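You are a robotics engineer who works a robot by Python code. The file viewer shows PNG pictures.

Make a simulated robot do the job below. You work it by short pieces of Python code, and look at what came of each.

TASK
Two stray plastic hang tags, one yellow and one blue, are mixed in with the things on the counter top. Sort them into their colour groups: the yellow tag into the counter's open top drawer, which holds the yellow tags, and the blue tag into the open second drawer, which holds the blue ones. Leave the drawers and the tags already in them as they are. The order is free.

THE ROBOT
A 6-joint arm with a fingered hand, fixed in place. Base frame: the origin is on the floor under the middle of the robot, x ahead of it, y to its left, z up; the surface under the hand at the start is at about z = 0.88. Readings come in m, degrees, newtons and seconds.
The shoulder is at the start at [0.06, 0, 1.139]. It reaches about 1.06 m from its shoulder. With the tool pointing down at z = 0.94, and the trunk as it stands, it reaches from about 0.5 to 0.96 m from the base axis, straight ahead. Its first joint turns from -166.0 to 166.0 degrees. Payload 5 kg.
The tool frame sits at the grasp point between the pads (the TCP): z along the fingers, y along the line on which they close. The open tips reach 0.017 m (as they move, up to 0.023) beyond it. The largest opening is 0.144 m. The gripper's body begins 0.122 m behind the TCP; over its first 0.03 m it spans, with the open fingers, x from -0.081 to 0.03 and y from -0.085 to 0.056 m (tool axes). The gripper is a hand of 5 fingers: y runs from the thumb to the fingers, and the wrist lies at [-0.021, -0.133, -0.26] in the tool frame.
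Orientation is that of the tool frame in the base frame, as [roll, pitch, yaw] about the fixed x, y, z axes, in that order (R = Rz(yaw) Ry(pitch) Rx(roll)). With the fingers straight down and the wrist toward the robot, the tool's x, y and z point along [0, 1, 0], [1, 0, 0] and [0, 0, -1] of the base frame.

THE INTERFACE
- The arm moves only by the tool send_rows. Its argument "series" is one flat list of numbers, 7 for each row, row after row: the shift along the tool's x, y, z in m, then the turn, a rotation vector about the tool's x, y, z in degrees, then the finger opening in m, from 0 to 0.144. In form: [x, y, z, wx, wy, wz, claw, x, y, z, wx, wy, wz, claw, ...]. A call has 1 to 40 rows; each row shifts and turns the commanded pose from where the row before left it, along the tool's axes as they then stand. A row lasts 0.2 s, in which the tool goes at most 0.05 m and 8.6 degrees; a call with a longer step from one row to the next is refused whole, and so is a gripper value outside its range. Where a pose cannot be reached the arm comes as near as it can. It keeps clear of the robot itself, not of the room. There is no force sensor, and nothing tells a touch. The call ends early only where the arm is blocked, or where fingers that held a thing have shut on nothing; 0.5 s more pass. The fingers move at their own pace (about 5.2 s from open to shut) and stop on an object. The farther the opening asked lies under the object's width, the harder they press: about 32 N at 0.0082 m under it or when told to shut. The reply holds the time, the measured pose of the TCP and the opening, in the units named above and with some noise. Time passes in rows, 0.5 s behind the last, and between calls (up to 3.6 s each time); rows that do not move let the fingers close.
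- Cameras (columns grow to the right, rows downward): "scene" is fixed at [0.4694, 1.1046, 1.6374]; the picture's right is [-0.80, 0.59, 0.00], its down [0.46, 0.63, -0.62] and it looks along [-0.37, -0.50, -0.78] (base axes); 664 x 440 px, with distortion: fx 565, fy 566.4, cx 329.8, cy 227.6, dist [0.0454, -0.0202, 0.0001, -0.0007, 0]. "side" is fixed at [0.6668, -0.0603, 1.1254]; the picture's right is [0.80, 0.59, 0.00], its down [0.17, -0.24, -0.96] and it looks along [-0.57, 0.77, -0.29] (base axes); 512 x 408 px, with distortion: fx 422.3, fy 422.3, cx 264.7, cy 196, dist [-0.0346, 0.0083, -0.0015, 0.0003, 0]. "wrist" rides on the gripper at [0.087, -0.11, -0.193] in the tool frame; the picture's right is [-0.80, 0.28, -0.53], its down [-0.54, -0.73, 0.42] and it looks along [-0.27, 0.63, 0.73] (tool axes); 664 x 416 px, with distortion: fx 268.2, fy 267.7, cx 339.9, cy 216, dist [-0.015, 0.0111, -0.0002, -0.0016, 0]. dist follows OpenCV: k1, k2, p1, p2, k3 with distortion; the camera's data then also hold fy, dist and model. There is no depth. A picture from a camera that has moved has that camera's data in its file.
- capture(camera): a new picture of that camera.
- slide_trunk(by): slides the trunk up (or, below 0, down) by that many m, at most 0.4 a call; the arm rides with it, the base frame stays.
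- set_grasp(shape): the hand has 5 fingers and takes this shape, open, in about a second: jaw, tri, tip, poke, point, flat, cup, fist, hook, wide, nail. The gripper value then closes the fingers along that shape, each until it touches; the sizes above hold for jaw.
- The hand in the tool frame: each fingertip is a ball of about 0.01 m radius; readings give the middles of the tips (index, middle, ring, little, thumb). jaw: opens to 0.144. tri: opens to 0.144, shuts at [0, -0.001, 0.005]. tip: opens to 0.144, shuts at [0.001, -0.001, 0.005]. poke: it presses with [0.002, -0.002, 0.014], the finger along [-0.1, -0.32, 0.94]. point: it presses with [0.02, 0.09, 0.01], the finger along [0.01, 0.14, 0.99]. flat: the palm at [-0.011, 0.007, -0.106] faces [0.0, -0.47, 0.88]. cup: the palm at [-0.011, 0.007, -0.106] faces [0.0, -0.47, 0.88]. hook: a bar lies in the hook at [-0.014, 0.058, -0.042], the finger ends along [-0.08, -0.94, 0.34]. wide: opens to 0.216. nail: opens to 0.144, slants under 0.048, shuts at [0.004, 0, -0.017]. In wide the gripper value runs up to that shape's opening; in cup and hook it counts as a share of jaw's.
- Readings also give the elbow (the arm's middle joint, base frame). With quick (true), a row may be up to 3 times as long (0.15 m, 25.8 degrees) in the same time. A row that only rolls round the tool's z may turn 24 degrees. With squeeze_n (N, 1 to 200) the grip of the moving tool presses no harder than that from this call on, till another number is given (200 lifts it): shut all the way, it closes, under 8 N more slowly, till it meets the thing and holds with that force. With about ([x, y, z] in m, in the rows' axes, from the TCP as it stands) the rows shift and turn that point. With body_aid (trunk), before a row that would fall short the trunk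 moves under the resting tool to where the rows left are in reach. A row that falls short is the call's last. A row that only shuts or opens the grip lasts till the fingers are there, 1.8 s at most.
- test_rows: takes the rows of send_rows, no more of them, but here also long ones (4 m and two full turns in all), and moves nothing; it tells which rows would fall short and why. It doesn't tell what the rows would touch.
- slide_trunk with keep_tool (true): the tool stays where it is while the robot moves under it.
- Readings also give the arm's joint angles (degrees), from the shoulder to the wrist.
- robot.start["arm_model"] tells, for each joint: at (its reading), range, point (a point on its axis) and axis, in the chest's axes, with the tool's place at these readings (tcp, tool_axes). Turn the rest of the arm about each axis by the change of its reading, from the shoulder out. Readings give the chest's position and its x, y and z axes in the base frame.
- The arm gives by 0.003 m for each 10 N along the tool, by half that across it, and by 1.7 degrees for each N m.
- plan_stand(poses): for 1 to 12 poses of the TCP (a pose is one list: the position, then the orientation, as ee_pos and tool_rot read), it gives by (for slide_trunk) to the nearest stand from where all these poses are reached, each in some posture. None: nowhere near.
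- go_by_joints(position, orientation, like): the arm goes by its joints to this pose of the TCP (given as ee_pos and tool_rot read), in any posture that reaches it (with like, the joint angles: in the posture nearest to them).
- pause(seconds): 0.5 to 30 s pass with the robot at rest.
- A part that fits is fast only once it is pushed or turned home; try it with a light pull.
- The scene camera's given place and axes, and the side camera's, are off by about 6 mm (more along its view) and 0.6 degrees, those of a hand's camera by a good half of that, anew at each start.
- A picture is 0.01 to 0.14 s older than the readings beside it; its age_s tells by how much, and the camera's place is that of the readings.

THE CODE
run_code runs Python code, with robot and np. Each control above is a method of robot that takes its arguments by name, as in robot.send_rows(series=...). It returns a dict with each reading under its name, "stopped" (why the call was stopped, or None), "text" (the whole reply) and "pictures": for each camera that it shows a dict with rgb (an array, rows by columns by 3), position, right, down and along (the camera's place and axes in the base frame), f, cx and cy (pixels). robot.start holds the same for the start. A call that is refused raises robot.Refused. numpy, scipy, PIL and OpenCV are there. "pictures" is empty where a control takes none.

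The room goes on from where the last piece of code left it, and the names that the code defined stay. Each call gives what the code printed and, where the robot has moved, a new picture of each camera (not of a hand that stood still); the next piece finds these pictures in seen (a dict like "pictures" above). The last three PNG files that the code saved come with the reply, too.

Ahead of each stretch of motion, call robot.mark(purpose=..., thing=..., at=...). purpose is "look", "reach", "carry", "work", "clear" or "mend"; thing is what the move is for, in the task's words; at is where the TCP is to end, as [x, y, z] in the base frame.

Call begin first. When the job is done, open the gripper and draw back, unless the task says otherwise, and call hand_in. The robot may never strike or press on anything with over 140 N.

Request:
begin()

```text
The code runs in /workdir/runs/start0.
time_s: 0.0
ee_pos: [-0.0301, 0.7457, 1.0158]
tool_rot: [-179.9, 0.0, 89.9]
opening: 0.1436
shape: jaw
fingertips: [[0.0085, 0.0807, 0.0049], [-0.0157, 0.0822, 0.0065], [-0.0383, 0.0836, 0.0], [-0.0606, 0.0806, -0.0259], [0.0005, -0.0827, 0.0025]]
joint angles: [-107.1, 74.5, 0.0, 9.3, -85.4, 132.8, 51.3]
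elbow: [-0.0429, 0.3369, 1.1946]
trunk travel left (down, up): [-0.548, 0.042]
chest position: [-0.0007, 0.0035, 1.1366]
chest axes: [[1.0, -0.0004, 0.001], [0.0004, 1.0, -0.0028], [-0.001, 0.0028, 1.0]]
at 0 s; pictures: scene, wrist, side
```

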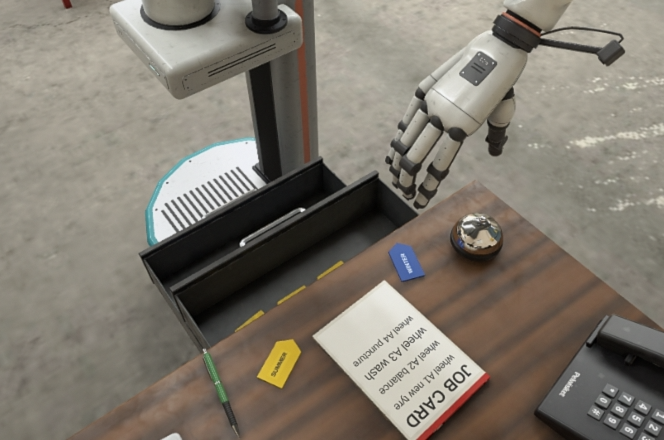

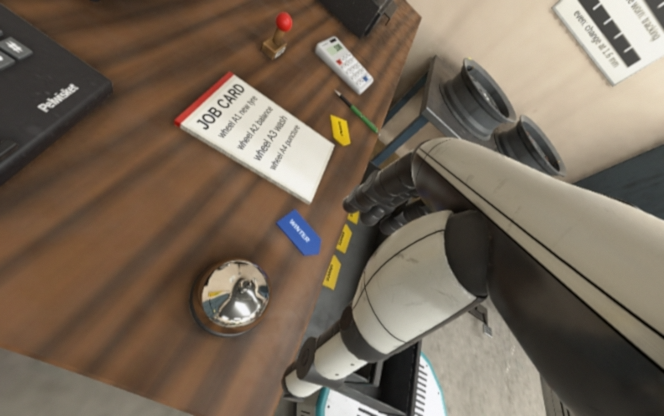

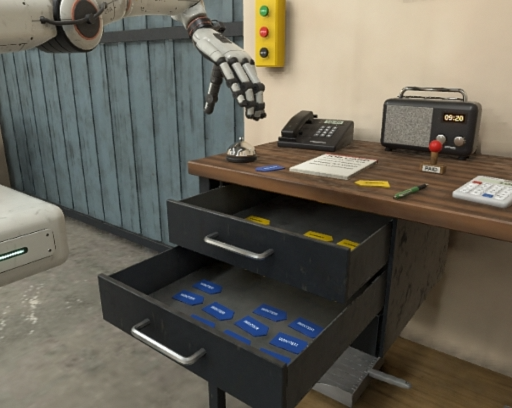

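```python
import cv2, numpy as np
from PIL import Image
from scipy.spatial.transform import Rotation as R
S=robot.start
print(S.keys())
for k,v in S.items():
    if k!='pictures': print(k,v)
for n,p in S['pictures'].items():
    print(n,{k:v for k,v in p.items() if k!='rgb'})
    Image.fromarray(p['rgb']).resize((p['rgb'].shape[1]*2,p['rgb'].shape[0]*2),Image.LANCZOS).save(n+'0.png')
```

```text
dict_keys(['stopped', 'text', 'time_s', 'ee_pos', 'tool_rot', 'opening', 'shape', 'fingertips', 'joint angles', 'elbow', 'trunk travel left (down, up)', 'chest position', 'chest axes', 'pictures', 'arm_model'])
stopped None
text time_s: 0.0
ee_pos: [-0.0301, 0.7457, 1.0158]
tool_rot: [-179.9, 0.0, 89.9]
opening: 0.1436
shape: jaw
fingertips: [[0.0085, 0.0807, 0.0049], [-0.0157, 0.0822, 0.0065], [-0.0383, 0.0836, 0.0], [-0.0606, 0.0806, -0.0259], [0.0005, -0.0827, 0.0025]]
joint angles: [-107.1, 74.5, 0.0, 9.3, -85.4, 132.8, 51.3]
elbow: [-0.0429, 0.3369, 1.1946]
trunk travel left (down, up): [-0.548, 0.042]
chest position: [-0.0007, 0.0035, 1.1366]
chest axes: [[1.0, -0.0004, 0.001], [0.0004, 1.0, -0.0028], [-0.001, 0.0028, 1.0]]
time_s 0.0
ee_pos [-0.0301, 0.7457, 1.0158]
tool_rot [-179.9, 0.0, 89.9]
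opening 0.1436
shape jaw
fingertips [[0.0085, 0.0807, 0.0049], [-0.0157, 0.0822, 0.0065], [-0.0383, 0.0836, 0.0], [-0.0606, 0.0806, -0.0259], [0.0005, -0.0827, 0.0025]]
joint angles [-107.1, 74.5, 0.0, 9.3, -85.4, 132.8, 51.3]
elbow [-0.0429, 0.3369, 1.1946]
trunk travel left (down, up) [-0.548, 0.042]
chest position [-0.0007, 0.0035, 1.1366]
chest axes [[1.0, -0.0004, 0.001], [0.0004, 1.0, -0.0028], [-0.001, 0.0028, 1.0]]
arm_model {'at': [-107.1, 74.47, 0.0, 9.34, -85.39, 132.85, 51.33], 'range': [[-164.0, 164.0], [-84.0, 118.0], [0.0, 0.0], [2.0, 147.0], [-164.0, 164.0], [-164.0, 164.0], [-172.0, 172.0]], 'point': [[0.0609, -0.0027, -0.1715], [0.0611, -0.0031, 0.0002], [0.0311, 0.0945, 0.0289], [-0.0421, 0.3325, 0.0582], [-0.0792, 0.4531, 0.1116], [-0.1607, 0.7181, 0.1425], [-0.1188, 0.7184, 0.0864]], 'axis': [[-0.001, 0.0028, -1.0], [-0.9558, -0.294, 0.0001], [0.0, 0.0, 0.0], [-0.9558, -0.294, 0.0001], [-0.2922, 0.9499, 0.1106], [-0.2409, 0.5459, -0.8025], [0.5995, 0.0042, -0.8004]], 'slides': [False, False, False, False, False, False, False], 'tcp': [-0.0282, 0.7408, -0.118], 'tool_axes': [[0.0008, 1.0, 0.0058], [1.0, -0.0007, -0.0029], [-0.0029, 0.0058, -1.0]]}
scene {'position': array([0.4694, 1.1046, 1.6374]), 'right': array([-0.8048,  0.5935,  0.    ]), 'down': array([ 0.4649,  0.6305, -0.6215]), 'along': array([-0.3689, -0.5002, -0.7834]), 'f': 565.0, 'cx': 329.8, 'cy': 227.6, 'fy': 566.4, 'dist': array([ 0.0454, -0.0202,  0.0001, -0.0007,  0.    ]), 'model': 'radial', 'age_s': 0.09}
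wrist {'position': array([-0.1388,  0.833 ,  1.2077]), 'right': array([ 0.285 , -0.7973,  0.5321]), 'down': array([-0.727 , -0.5415, -0.4221]), 'along': array([ 0.6247, -0.2666, -0.734 ]), 'f': 268.2, 'cx': 339.9, 'cy': 216.0, 'fy': 267.7, 'dist': array([-0.015 ,  0.0111, -0.0002, -0.0016,  0.    ]), 'model': 'radial', 'age_s': 0.049}
side {'position': array([ 0.6668, -0.0603,  1.1254]), 'right': array([0.8046, 0.5938, 0.    ]), 'down': array([ 0.175 , -0.2371, -0.9556]), 'along': array([-0.5674,  0.7689, -0.2947]), 'f': 422.3, 'cx': 264.7, 'cy': 196.0, 'fy': 422.3, 'dist': array([-0.0346,  0.0083, -0.0015,  0.0003,  0.    ]), 'model': 'radial', 'age_s': 0.078}
at 0 s; pictures: scene0.png, wrist0.png, side0.png
```

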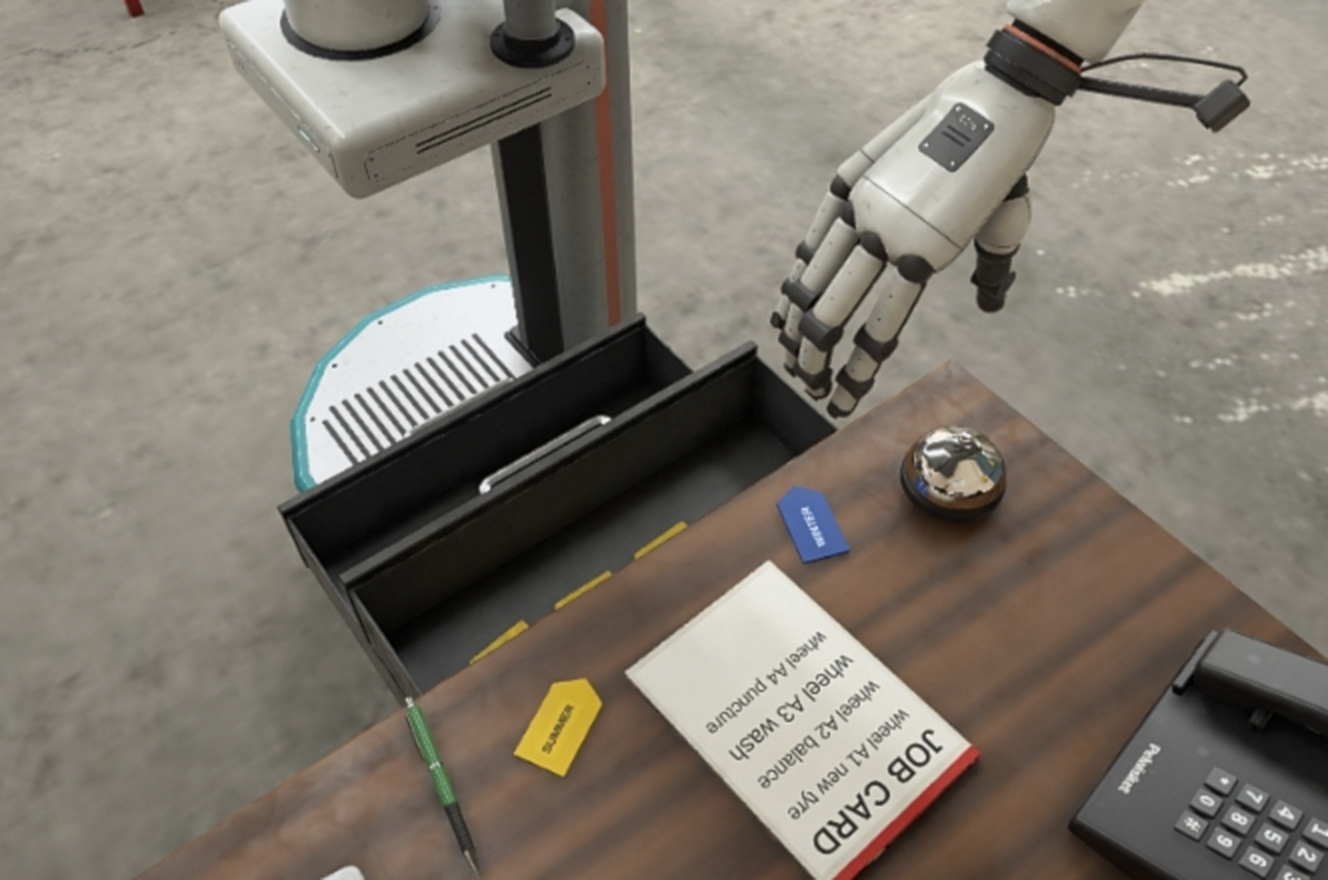

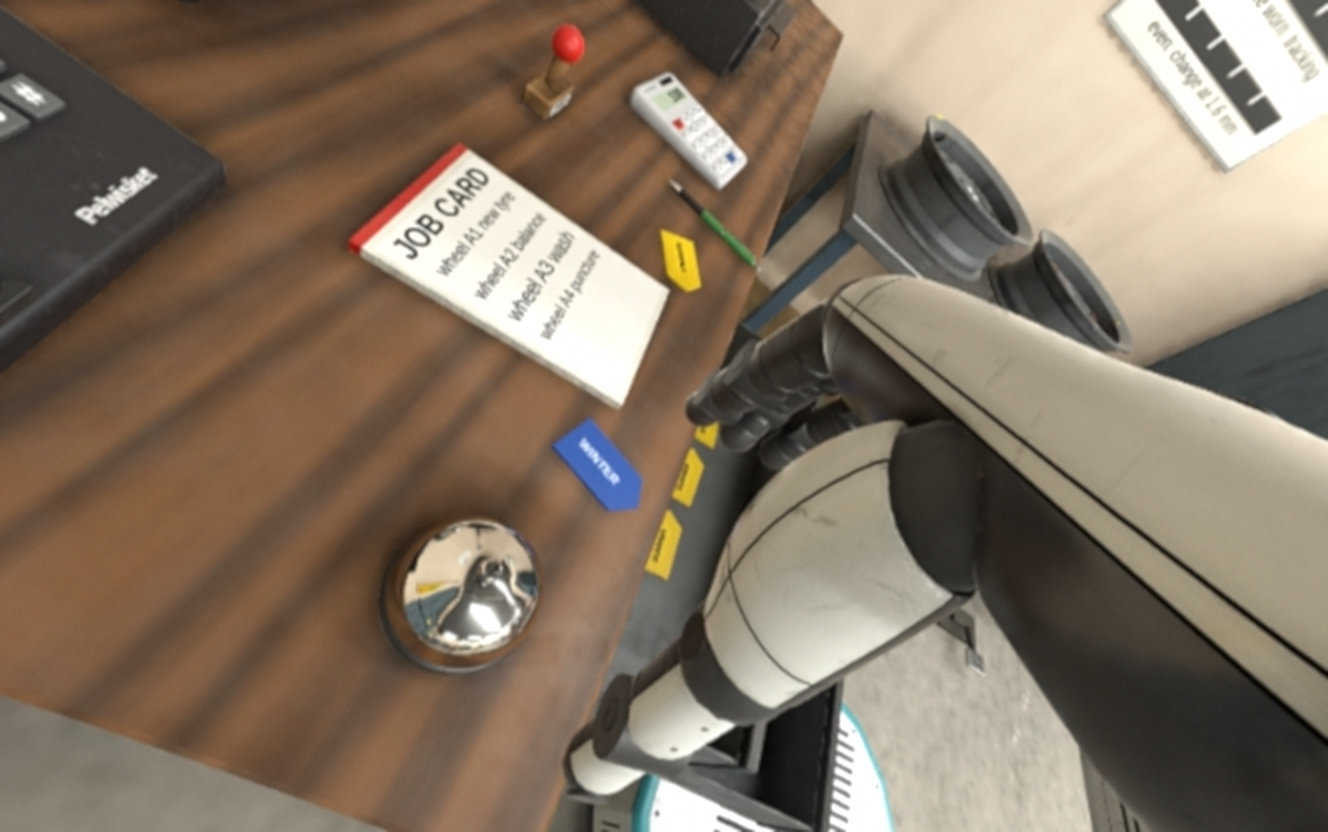

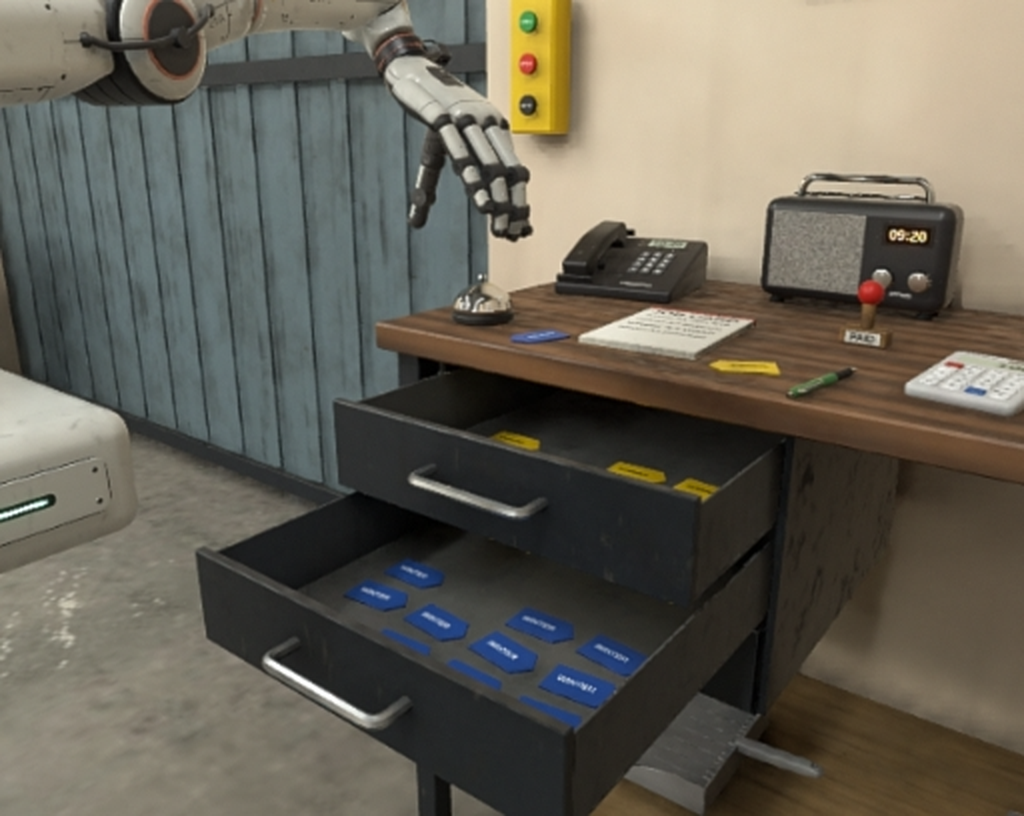

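```python
def K(p): return np.array([[p['f'],0,p['cx']],[0,p['fy'],p['cy']],[0,0,1]])
def Rc(p): 
    M=np.array([p['right'],p['down'],p['along']]).T
    u,s,vt=np.linalg.svd(M); return u@vt
def ray(p,uv):
    x=cv2.undistortPoints(np.array([[uv]],float),K(p),np.array(p['dist'],float))[0,0]
    d=Rc(p)@np.array([x[0],x[1],1]); return np.array(p['position']),d/np.linalg.norm(d)
def onz(p,uv,z):
    o,d=ray(p,uv); return o+d*(z-o[2])/d[2]
def proj(p,X):
    X=np.atleast_2d(np.array(X,float)); Y=(X-np.array(p['position']))@Rc(p)
    return cv2.projectPoints(Y,np.zeros(3),np.zeros(3),K(p),np.array(p['dist'],float))[0][:,0]
def tri(obs):
    A=np.zeros((3,3));b=np.zeros(3)
    for p,uv in obs:
        o,d=ray(p,uv);M=np.eye(3)-np.outer(d,d);A+=M;b+=M@o
    X=np.linalg.solve(A,b)
    return X,[np.round(proj(p,X)[0]-uv,1) for p,uv in obs]
def crop(p,box,s,name,grid=10,marks=()):
    rgb=p['rgb'] if isinstance(p,dict) else p
    x0,y0,x1,y1=box
    im=cv2.resize(np.ascontiguousarray(rgb[y0:y1,x0:x1]),None,fx=s,fy=s,interpolation=cv2.INTER_CUBIC)
    for x in range((x0//grid+1)*grid,x1,grid):
        X=int((x-x0+.5)*s); cv2.line(im,(X,0),(X,8),(255,255,255),1); cv2.putText(im,str(x),(X-12,20),0,.38,(0,255,255),1)
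    for y in range((y0//grid+1)*grid,y1,grid):
        Y=int((y-y0+.5)*s); cv2.line(im,(0,Y),(8,Y),(255,255,255),1); cv2.putText(im,str(y),(10,Y+4),0,.38,(0,255,255),1)
    for x in range((x0//grid+1)*grid,x1,grid):
        for y in range((y0//grid+1)*grid,y1,grid):
            cv2.circle(im,(int((x-x0+.5)*s),int((y-y0+.5)*s)),1,(0,255,0),-1)
    for m in marks:
        cv2.drawMarker(im,(int((m[0]-x0+.5)*s),int((m[1]-y0+.5)*s)),(255,0,255),cv2.MARKER_CROSS,9,1)
    Image.fromarray(im).save(name)
P0=S['pictures']
# average some captures for lower noise
def avg(cam,n=4):
    ps=[robot.capture(camera=cam)['pictures'][cam] for i in range(n)]
    p=dict(ps[-1]); p['rgb']=np.mean([q['rgb'] for q in ps],0).round().astype(np.uint8); 
    for k in ['position','right','down','along']: p[k]=np.mean([q[k] for q in ps],0)
    return p
A0={c:avg(c) for c in P0}
crop(A0['scene'],(240,230,440,400),6,'a.png')
crop(A0['wrist'],(260,100,400,270),7,'b.png')
crop(A0['side'],(240,140,440,210),7,'c.png')
```

```text
at 0 s; pictures: a.png, b.png, c.png
```

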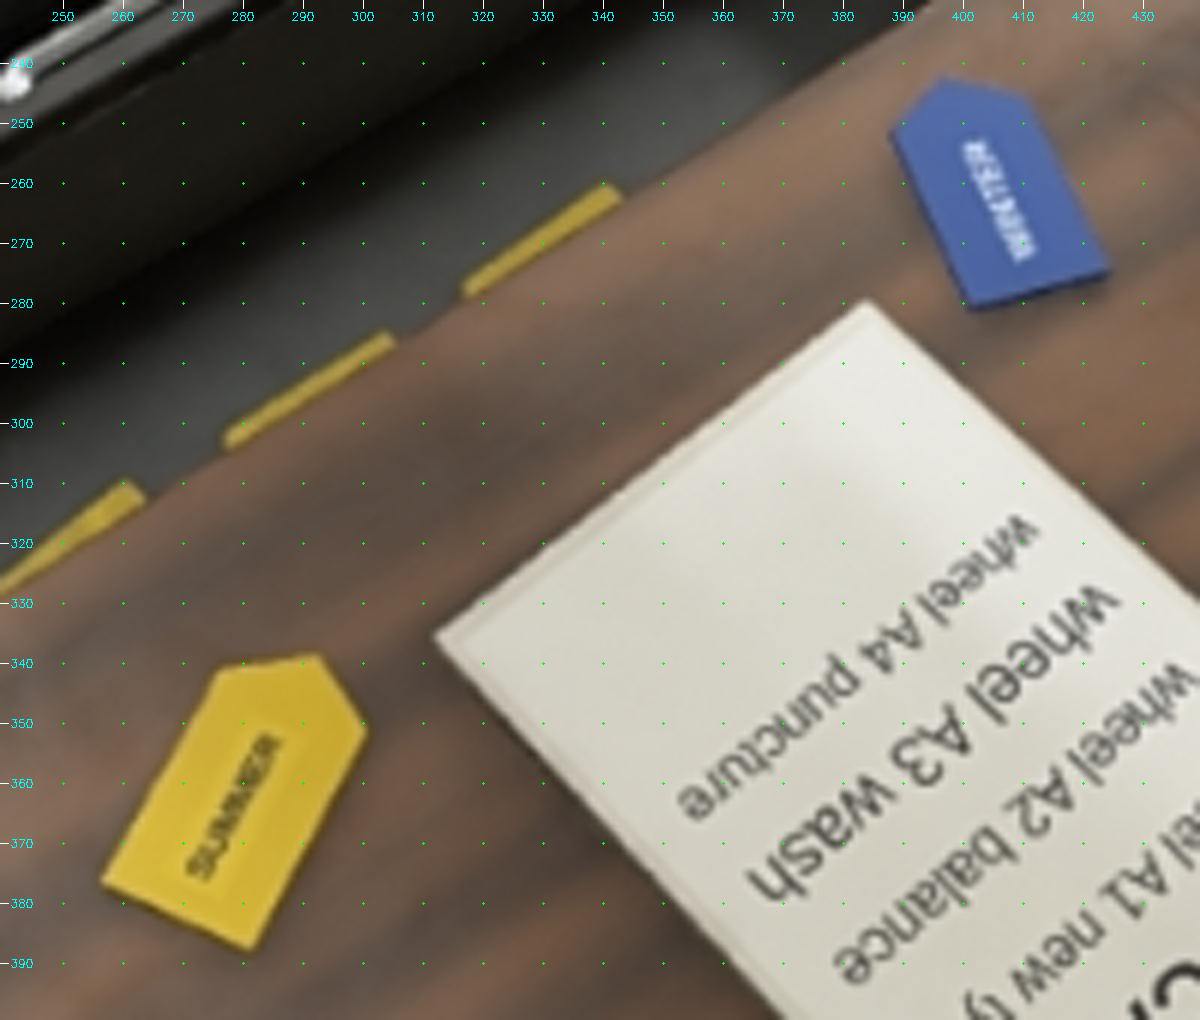

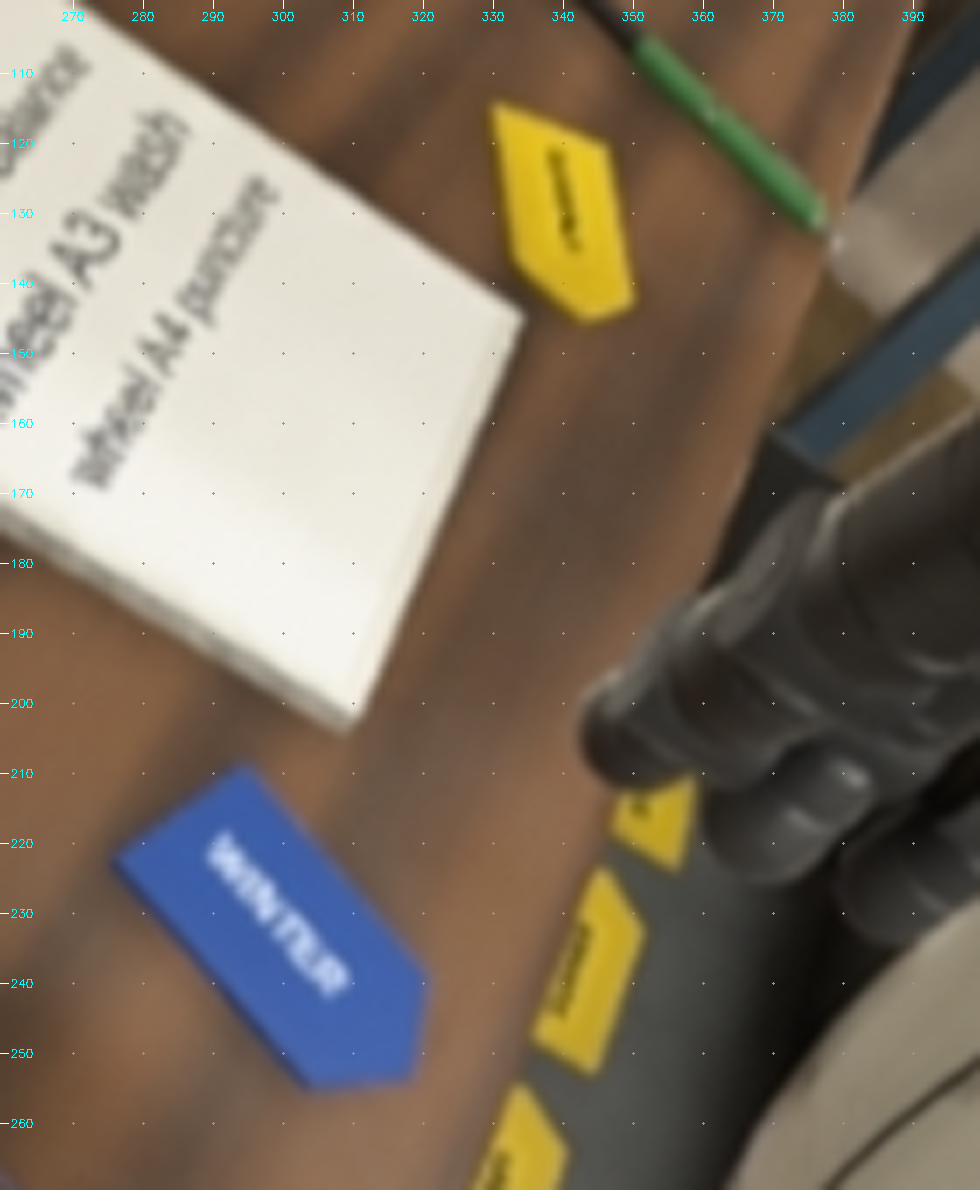

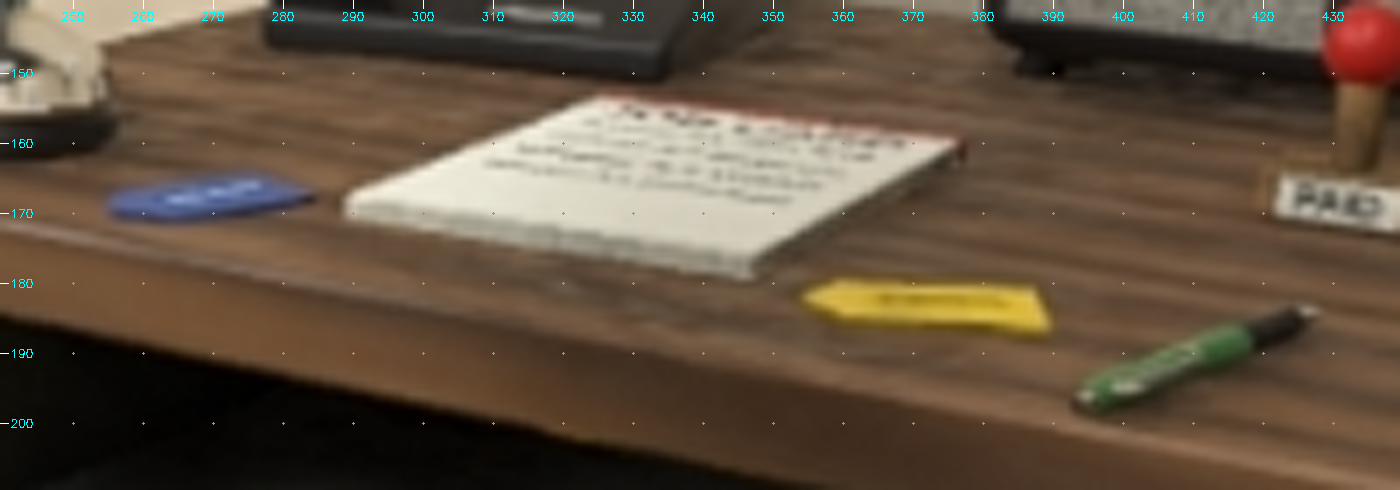

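```python
sc,wr,sd=A0['scene'],A0['wrist'],A0['side']
np.set_printoptions(precision=4,suppress=True,linewidth=160)
pts={
'ytip':dict(scene=(292.7,338.6),wrist=(343.6,145.6),side=(354,182)),
'ysn':dict(scene=(275.9,341.0),wrist=(350.3,142.5)),
'ysf':dict(scene=(300.8,351.6),wrist=(333,137)),
'ybn':dict(scene=(256.4,376.3),wrist=(346.3,120.3),side=(389.7,186.3)),
'ybf':dict(scene=(281.4,387.8),wrist=(330,114),side=(387.3,180.6)),
'btip':dict(scene=(396.5,242),wrist=(318.4,254)),
'bs+':dict(scene=(387.8,251.5),wrist=(320.8,238.7)),
'bs-':dict(scene=(410.6,245.7),wrist=(303.8,255)),
'bb+':dict(scene=(401.3,280.6),wrist=(294.5,208.3),side=(285,167.3)),
'bb-':dict(scene=(424.7,274.3),wrist=(275.8,222)),
'pad-':dict(scene=(383.8,279.4),wrist=(310.5,202),side=(289,167.3)),
'pad+':dict(scene=(311.6,335.6),wrist=(334.5,144.6),side=(346.8,176.5)),
}
for k,v in pts.items():
    print(k,*tri([(A0[c],np.array(uv)) for c,uv in v.items()]))
crop(sc,(120,140,440,380),4,'a.png',20)
crop(sd,(80,150,410,408),4,'b.png',20)
crop(sc,(370,90,540,270),6,'c.png')
```

```text
ytip [0.2903 0.7631 0.8867] [array([-3.1,  4.6]), array([-0. , -0.6]), array([-3.8, -1.2])]
ysn [0.3053 0.7524 0.8911] [array([0.8, 1. ]), array([0.9, 0.2])]
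ysf [0.2856 0.7874 0.8909] [array([0.8, 0.9]), array([0.9, 0.2])]
ybn [0.364  0.7807 0.886 ] [array([-3.8,  5.3]), array([0.1, 0.3]), array([-3.8, -1.5])]
ybf [0.3449 0.816  0.887 ] [array([-3.5,  5.4]), array([ 0.3, -0.1]), array([-3.8, -1.2])]
btip [0.0495 0.7241 0.8944] [array([1.7, 1.9]), array([2.8, 0.6])]
bs+ [0.0733 0.7299 0.8944] [array([1.5, 1.7]), array([2.5, 0.6])]
bs- [0.0359 0.7433 0.8949] [array([1.6, 1.6]), array([2.7, 0.6])]
bb+ [0.0969 0.7856 0.8894] [array([-0.8,  5.2]), array([ 1.5, -0. ]), array([-2.6, -1.6])]
bb- [0.0557 0.7984 0.8965] [array([1.6, 1.3]), array([2.4, 0.5])]
pad- [0.1195 0.7698 0.8949] [array([-0.6,  4.8]), array([ 1.5, -0.1]), array([-2.5, -1.3])]
pad+ [0.2665 0.7793 0.8928] [array([-2.4,  4.9]), array([0.4, 0.2]), array([-3. , -1.5])]
at 0 s; pictures: a.png, b.png, c.png
```

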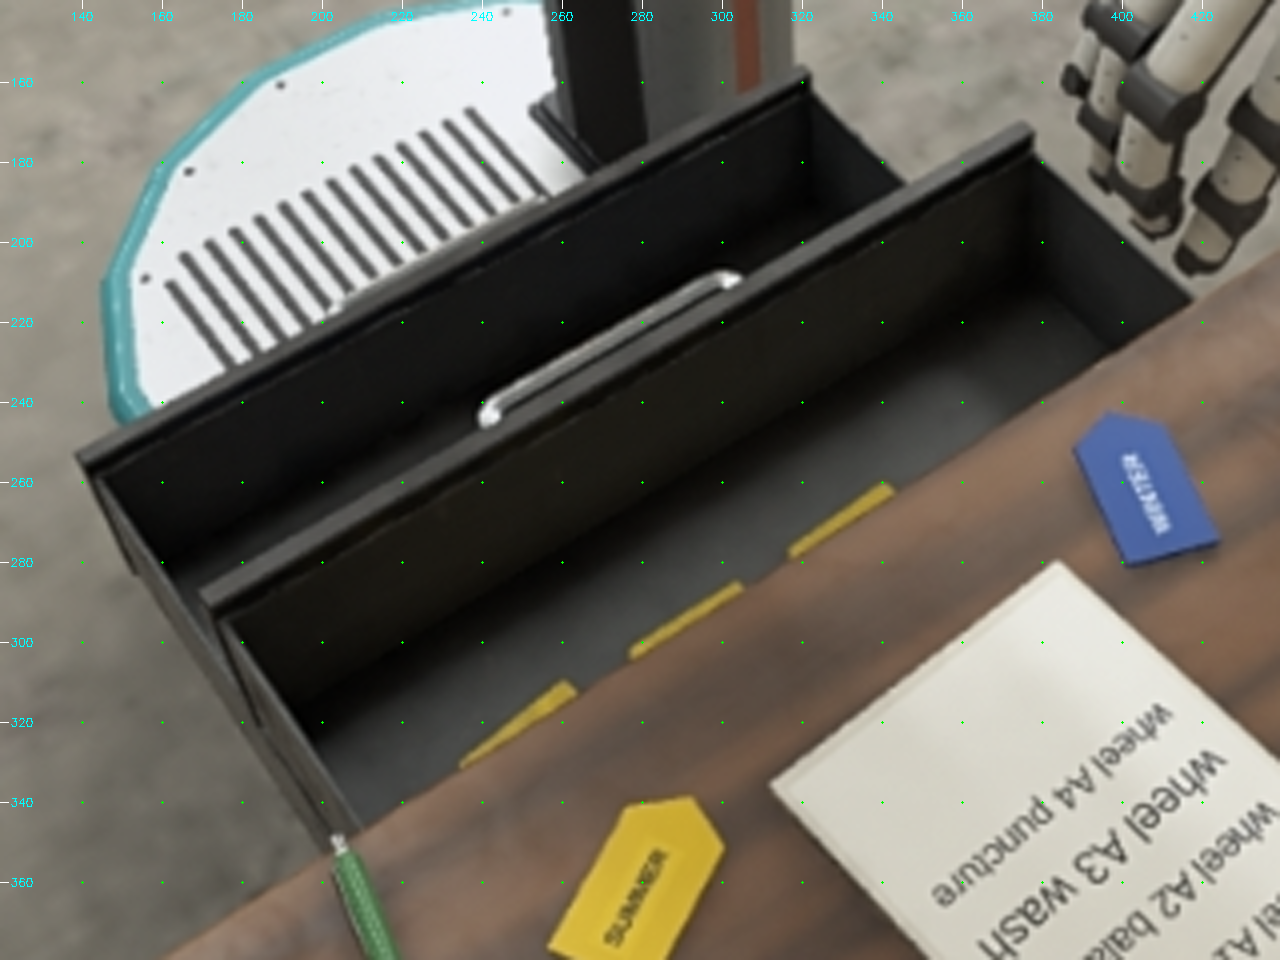

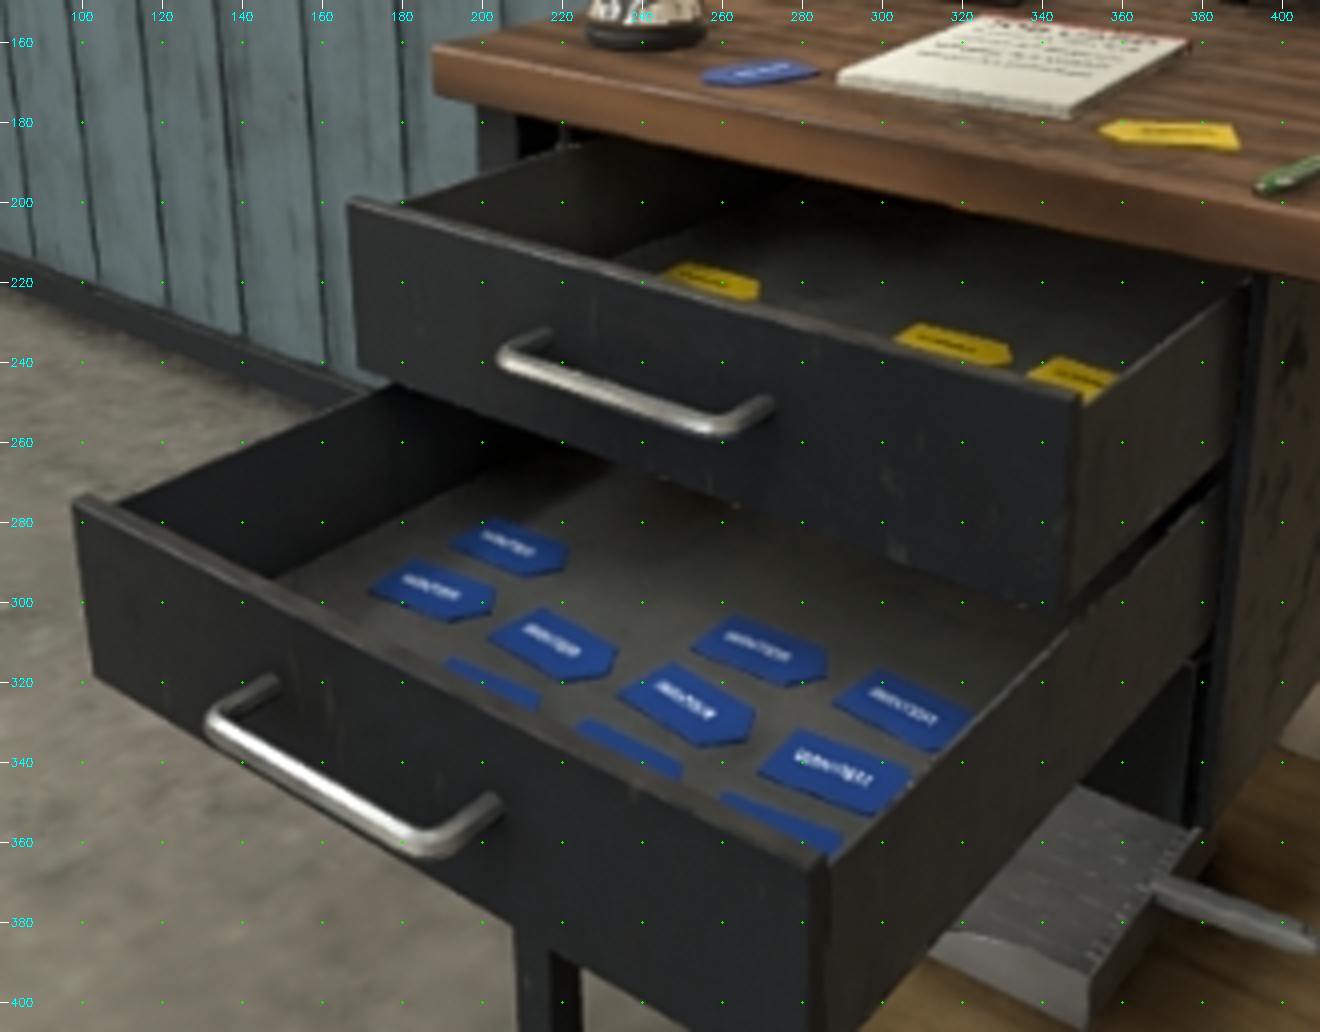

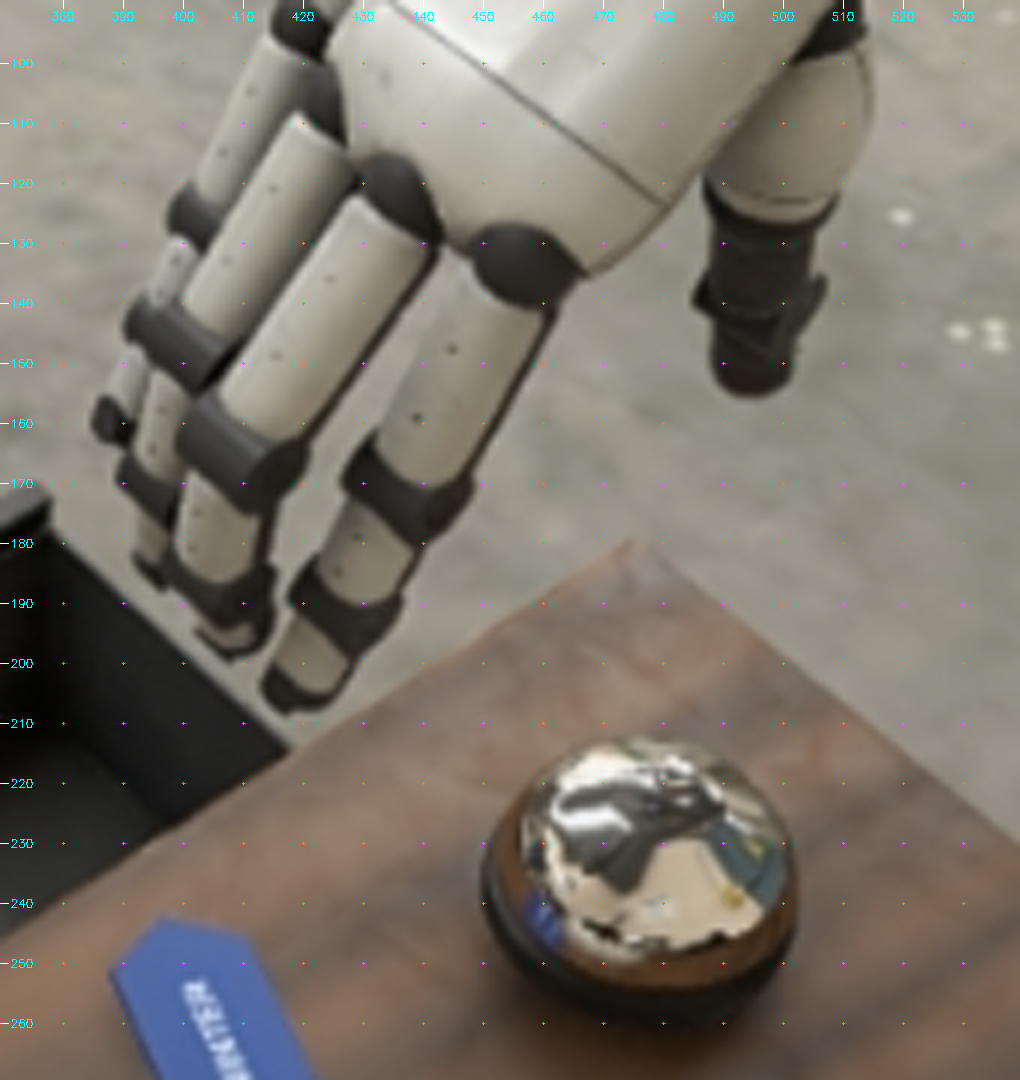

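```python
def TR(r): return R.from_euler('xyz',r['tool_rot'],degrees=True).as_matrix()
def tips(r): return np.array(r['ee_pos'])+np.array(r['fingertips'])@TR(r).T
rs=[robot.capture(camera='side') for i in range(3)]
print(rs[0].keys())
for r in rs: print(r.get('ee_pos'),r.get('tool_rot'),r.get('fingertips'))
T0=tips(S); print(T0)
crop(sc,(370,90,540,230),7,'a.png',marks=proj(sc,T0))
crop(sd,(180,50,300,180),8,'b.png',marks=proj(sd,T0))
crop(wr,(260,170,440,416),4,'c.png',marks=proj(wr,T0))
print(proj(sc,T0),proj(sd,T0),proj(wr,T0))
```

```text
dict_keys(['stopped', 'text', 'taken', 'pictures'])
None None None
None None None
None None None
[[ 0.0506  0.7541  1.0108]
 [ 0.0521  0.7299  1.0092]
 [ 0.0534  0.7073  1.0157]
 [ 0.0504  0.685   1.0416]
 [-0.1128  0.7463  1.0134]]
[[418.6723 209.4607]
 [406.7521 200.5036]
 [396.4431 188.7696]
 [389.7368 166.8709]
 [494.1989 157.5465]] [[259.5867 115.9808]
 [253.8648 117.6547]
 [248.2864 115.7747]
 [240.9273 104.9405]
 [207.6262 111.0157]] [[351.3477 204.8499]
 [368.2926 216.8211]
 [387.954  224.5304]
 [419.8237 228.1397]
 [300.2839 377.2458]]
at 0 s; pictures: a.png, b.png, c.png
```

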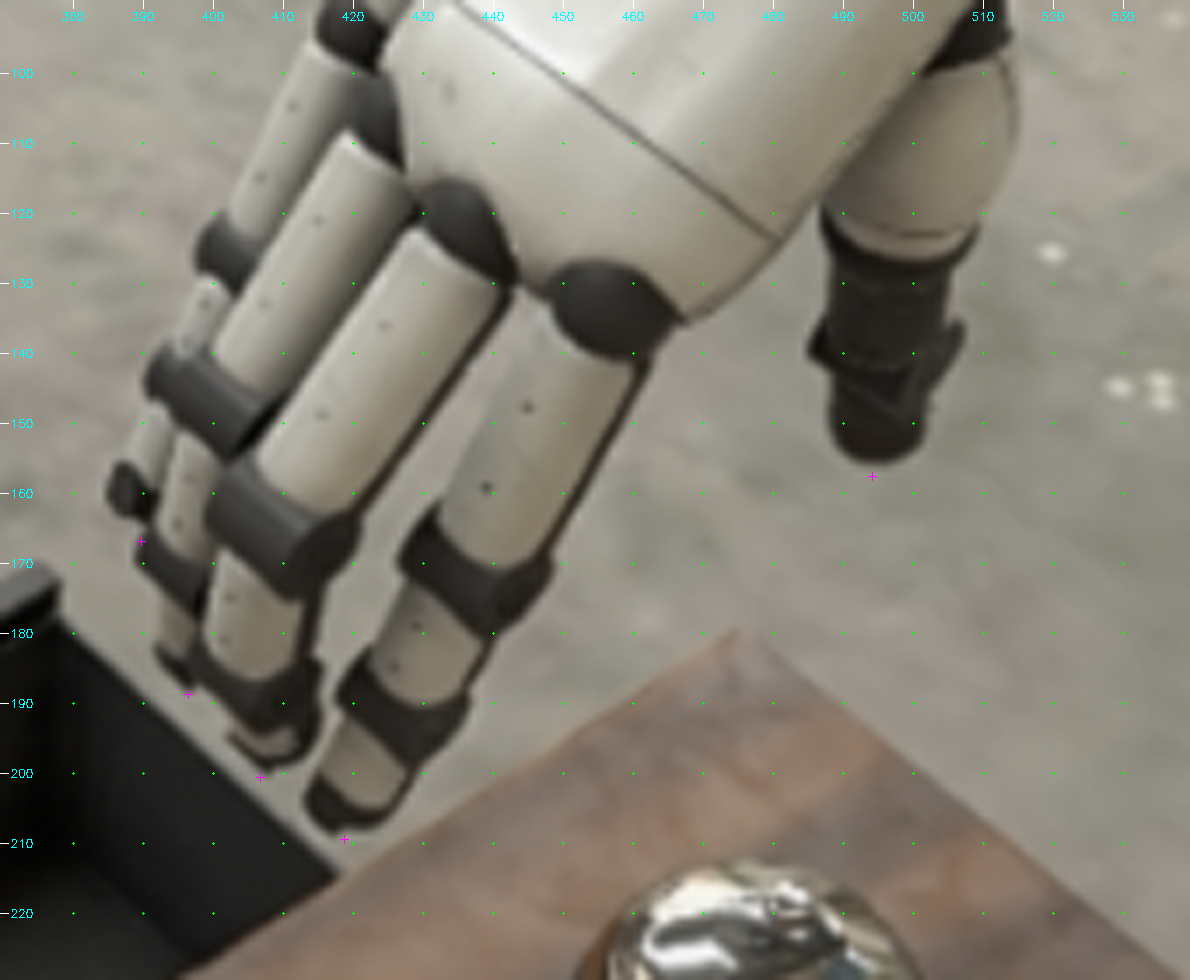

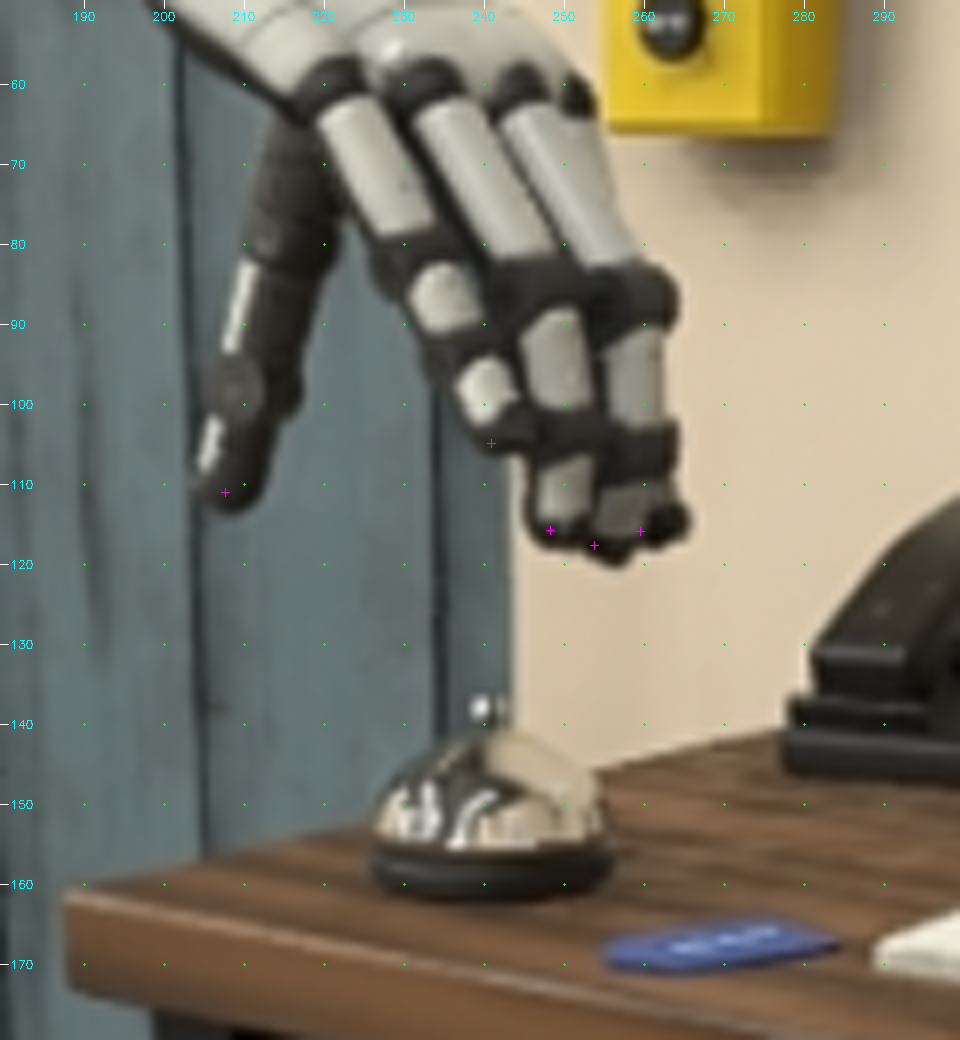

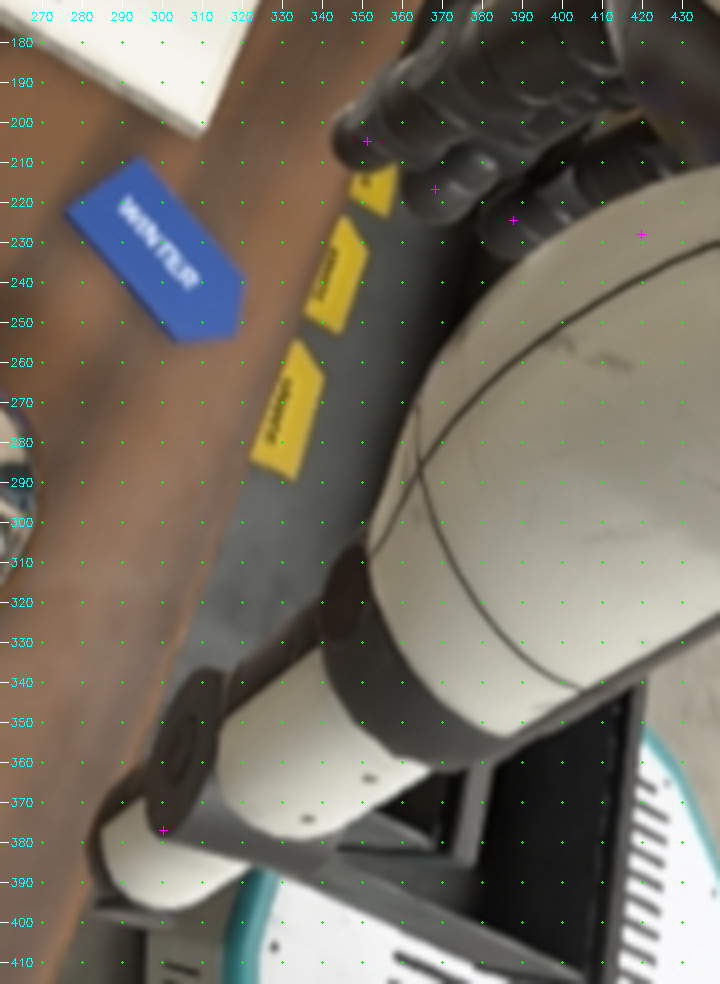

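```python
crop(sc,(440,300,664,440),6,'a.png')
crop(wr,(0,0,300,150),4,'b.png')
crop(sd,(260,100,512,220),5,'c.png')
```

```text
at 0 s; pictures: a.png, b.png, c.png
```

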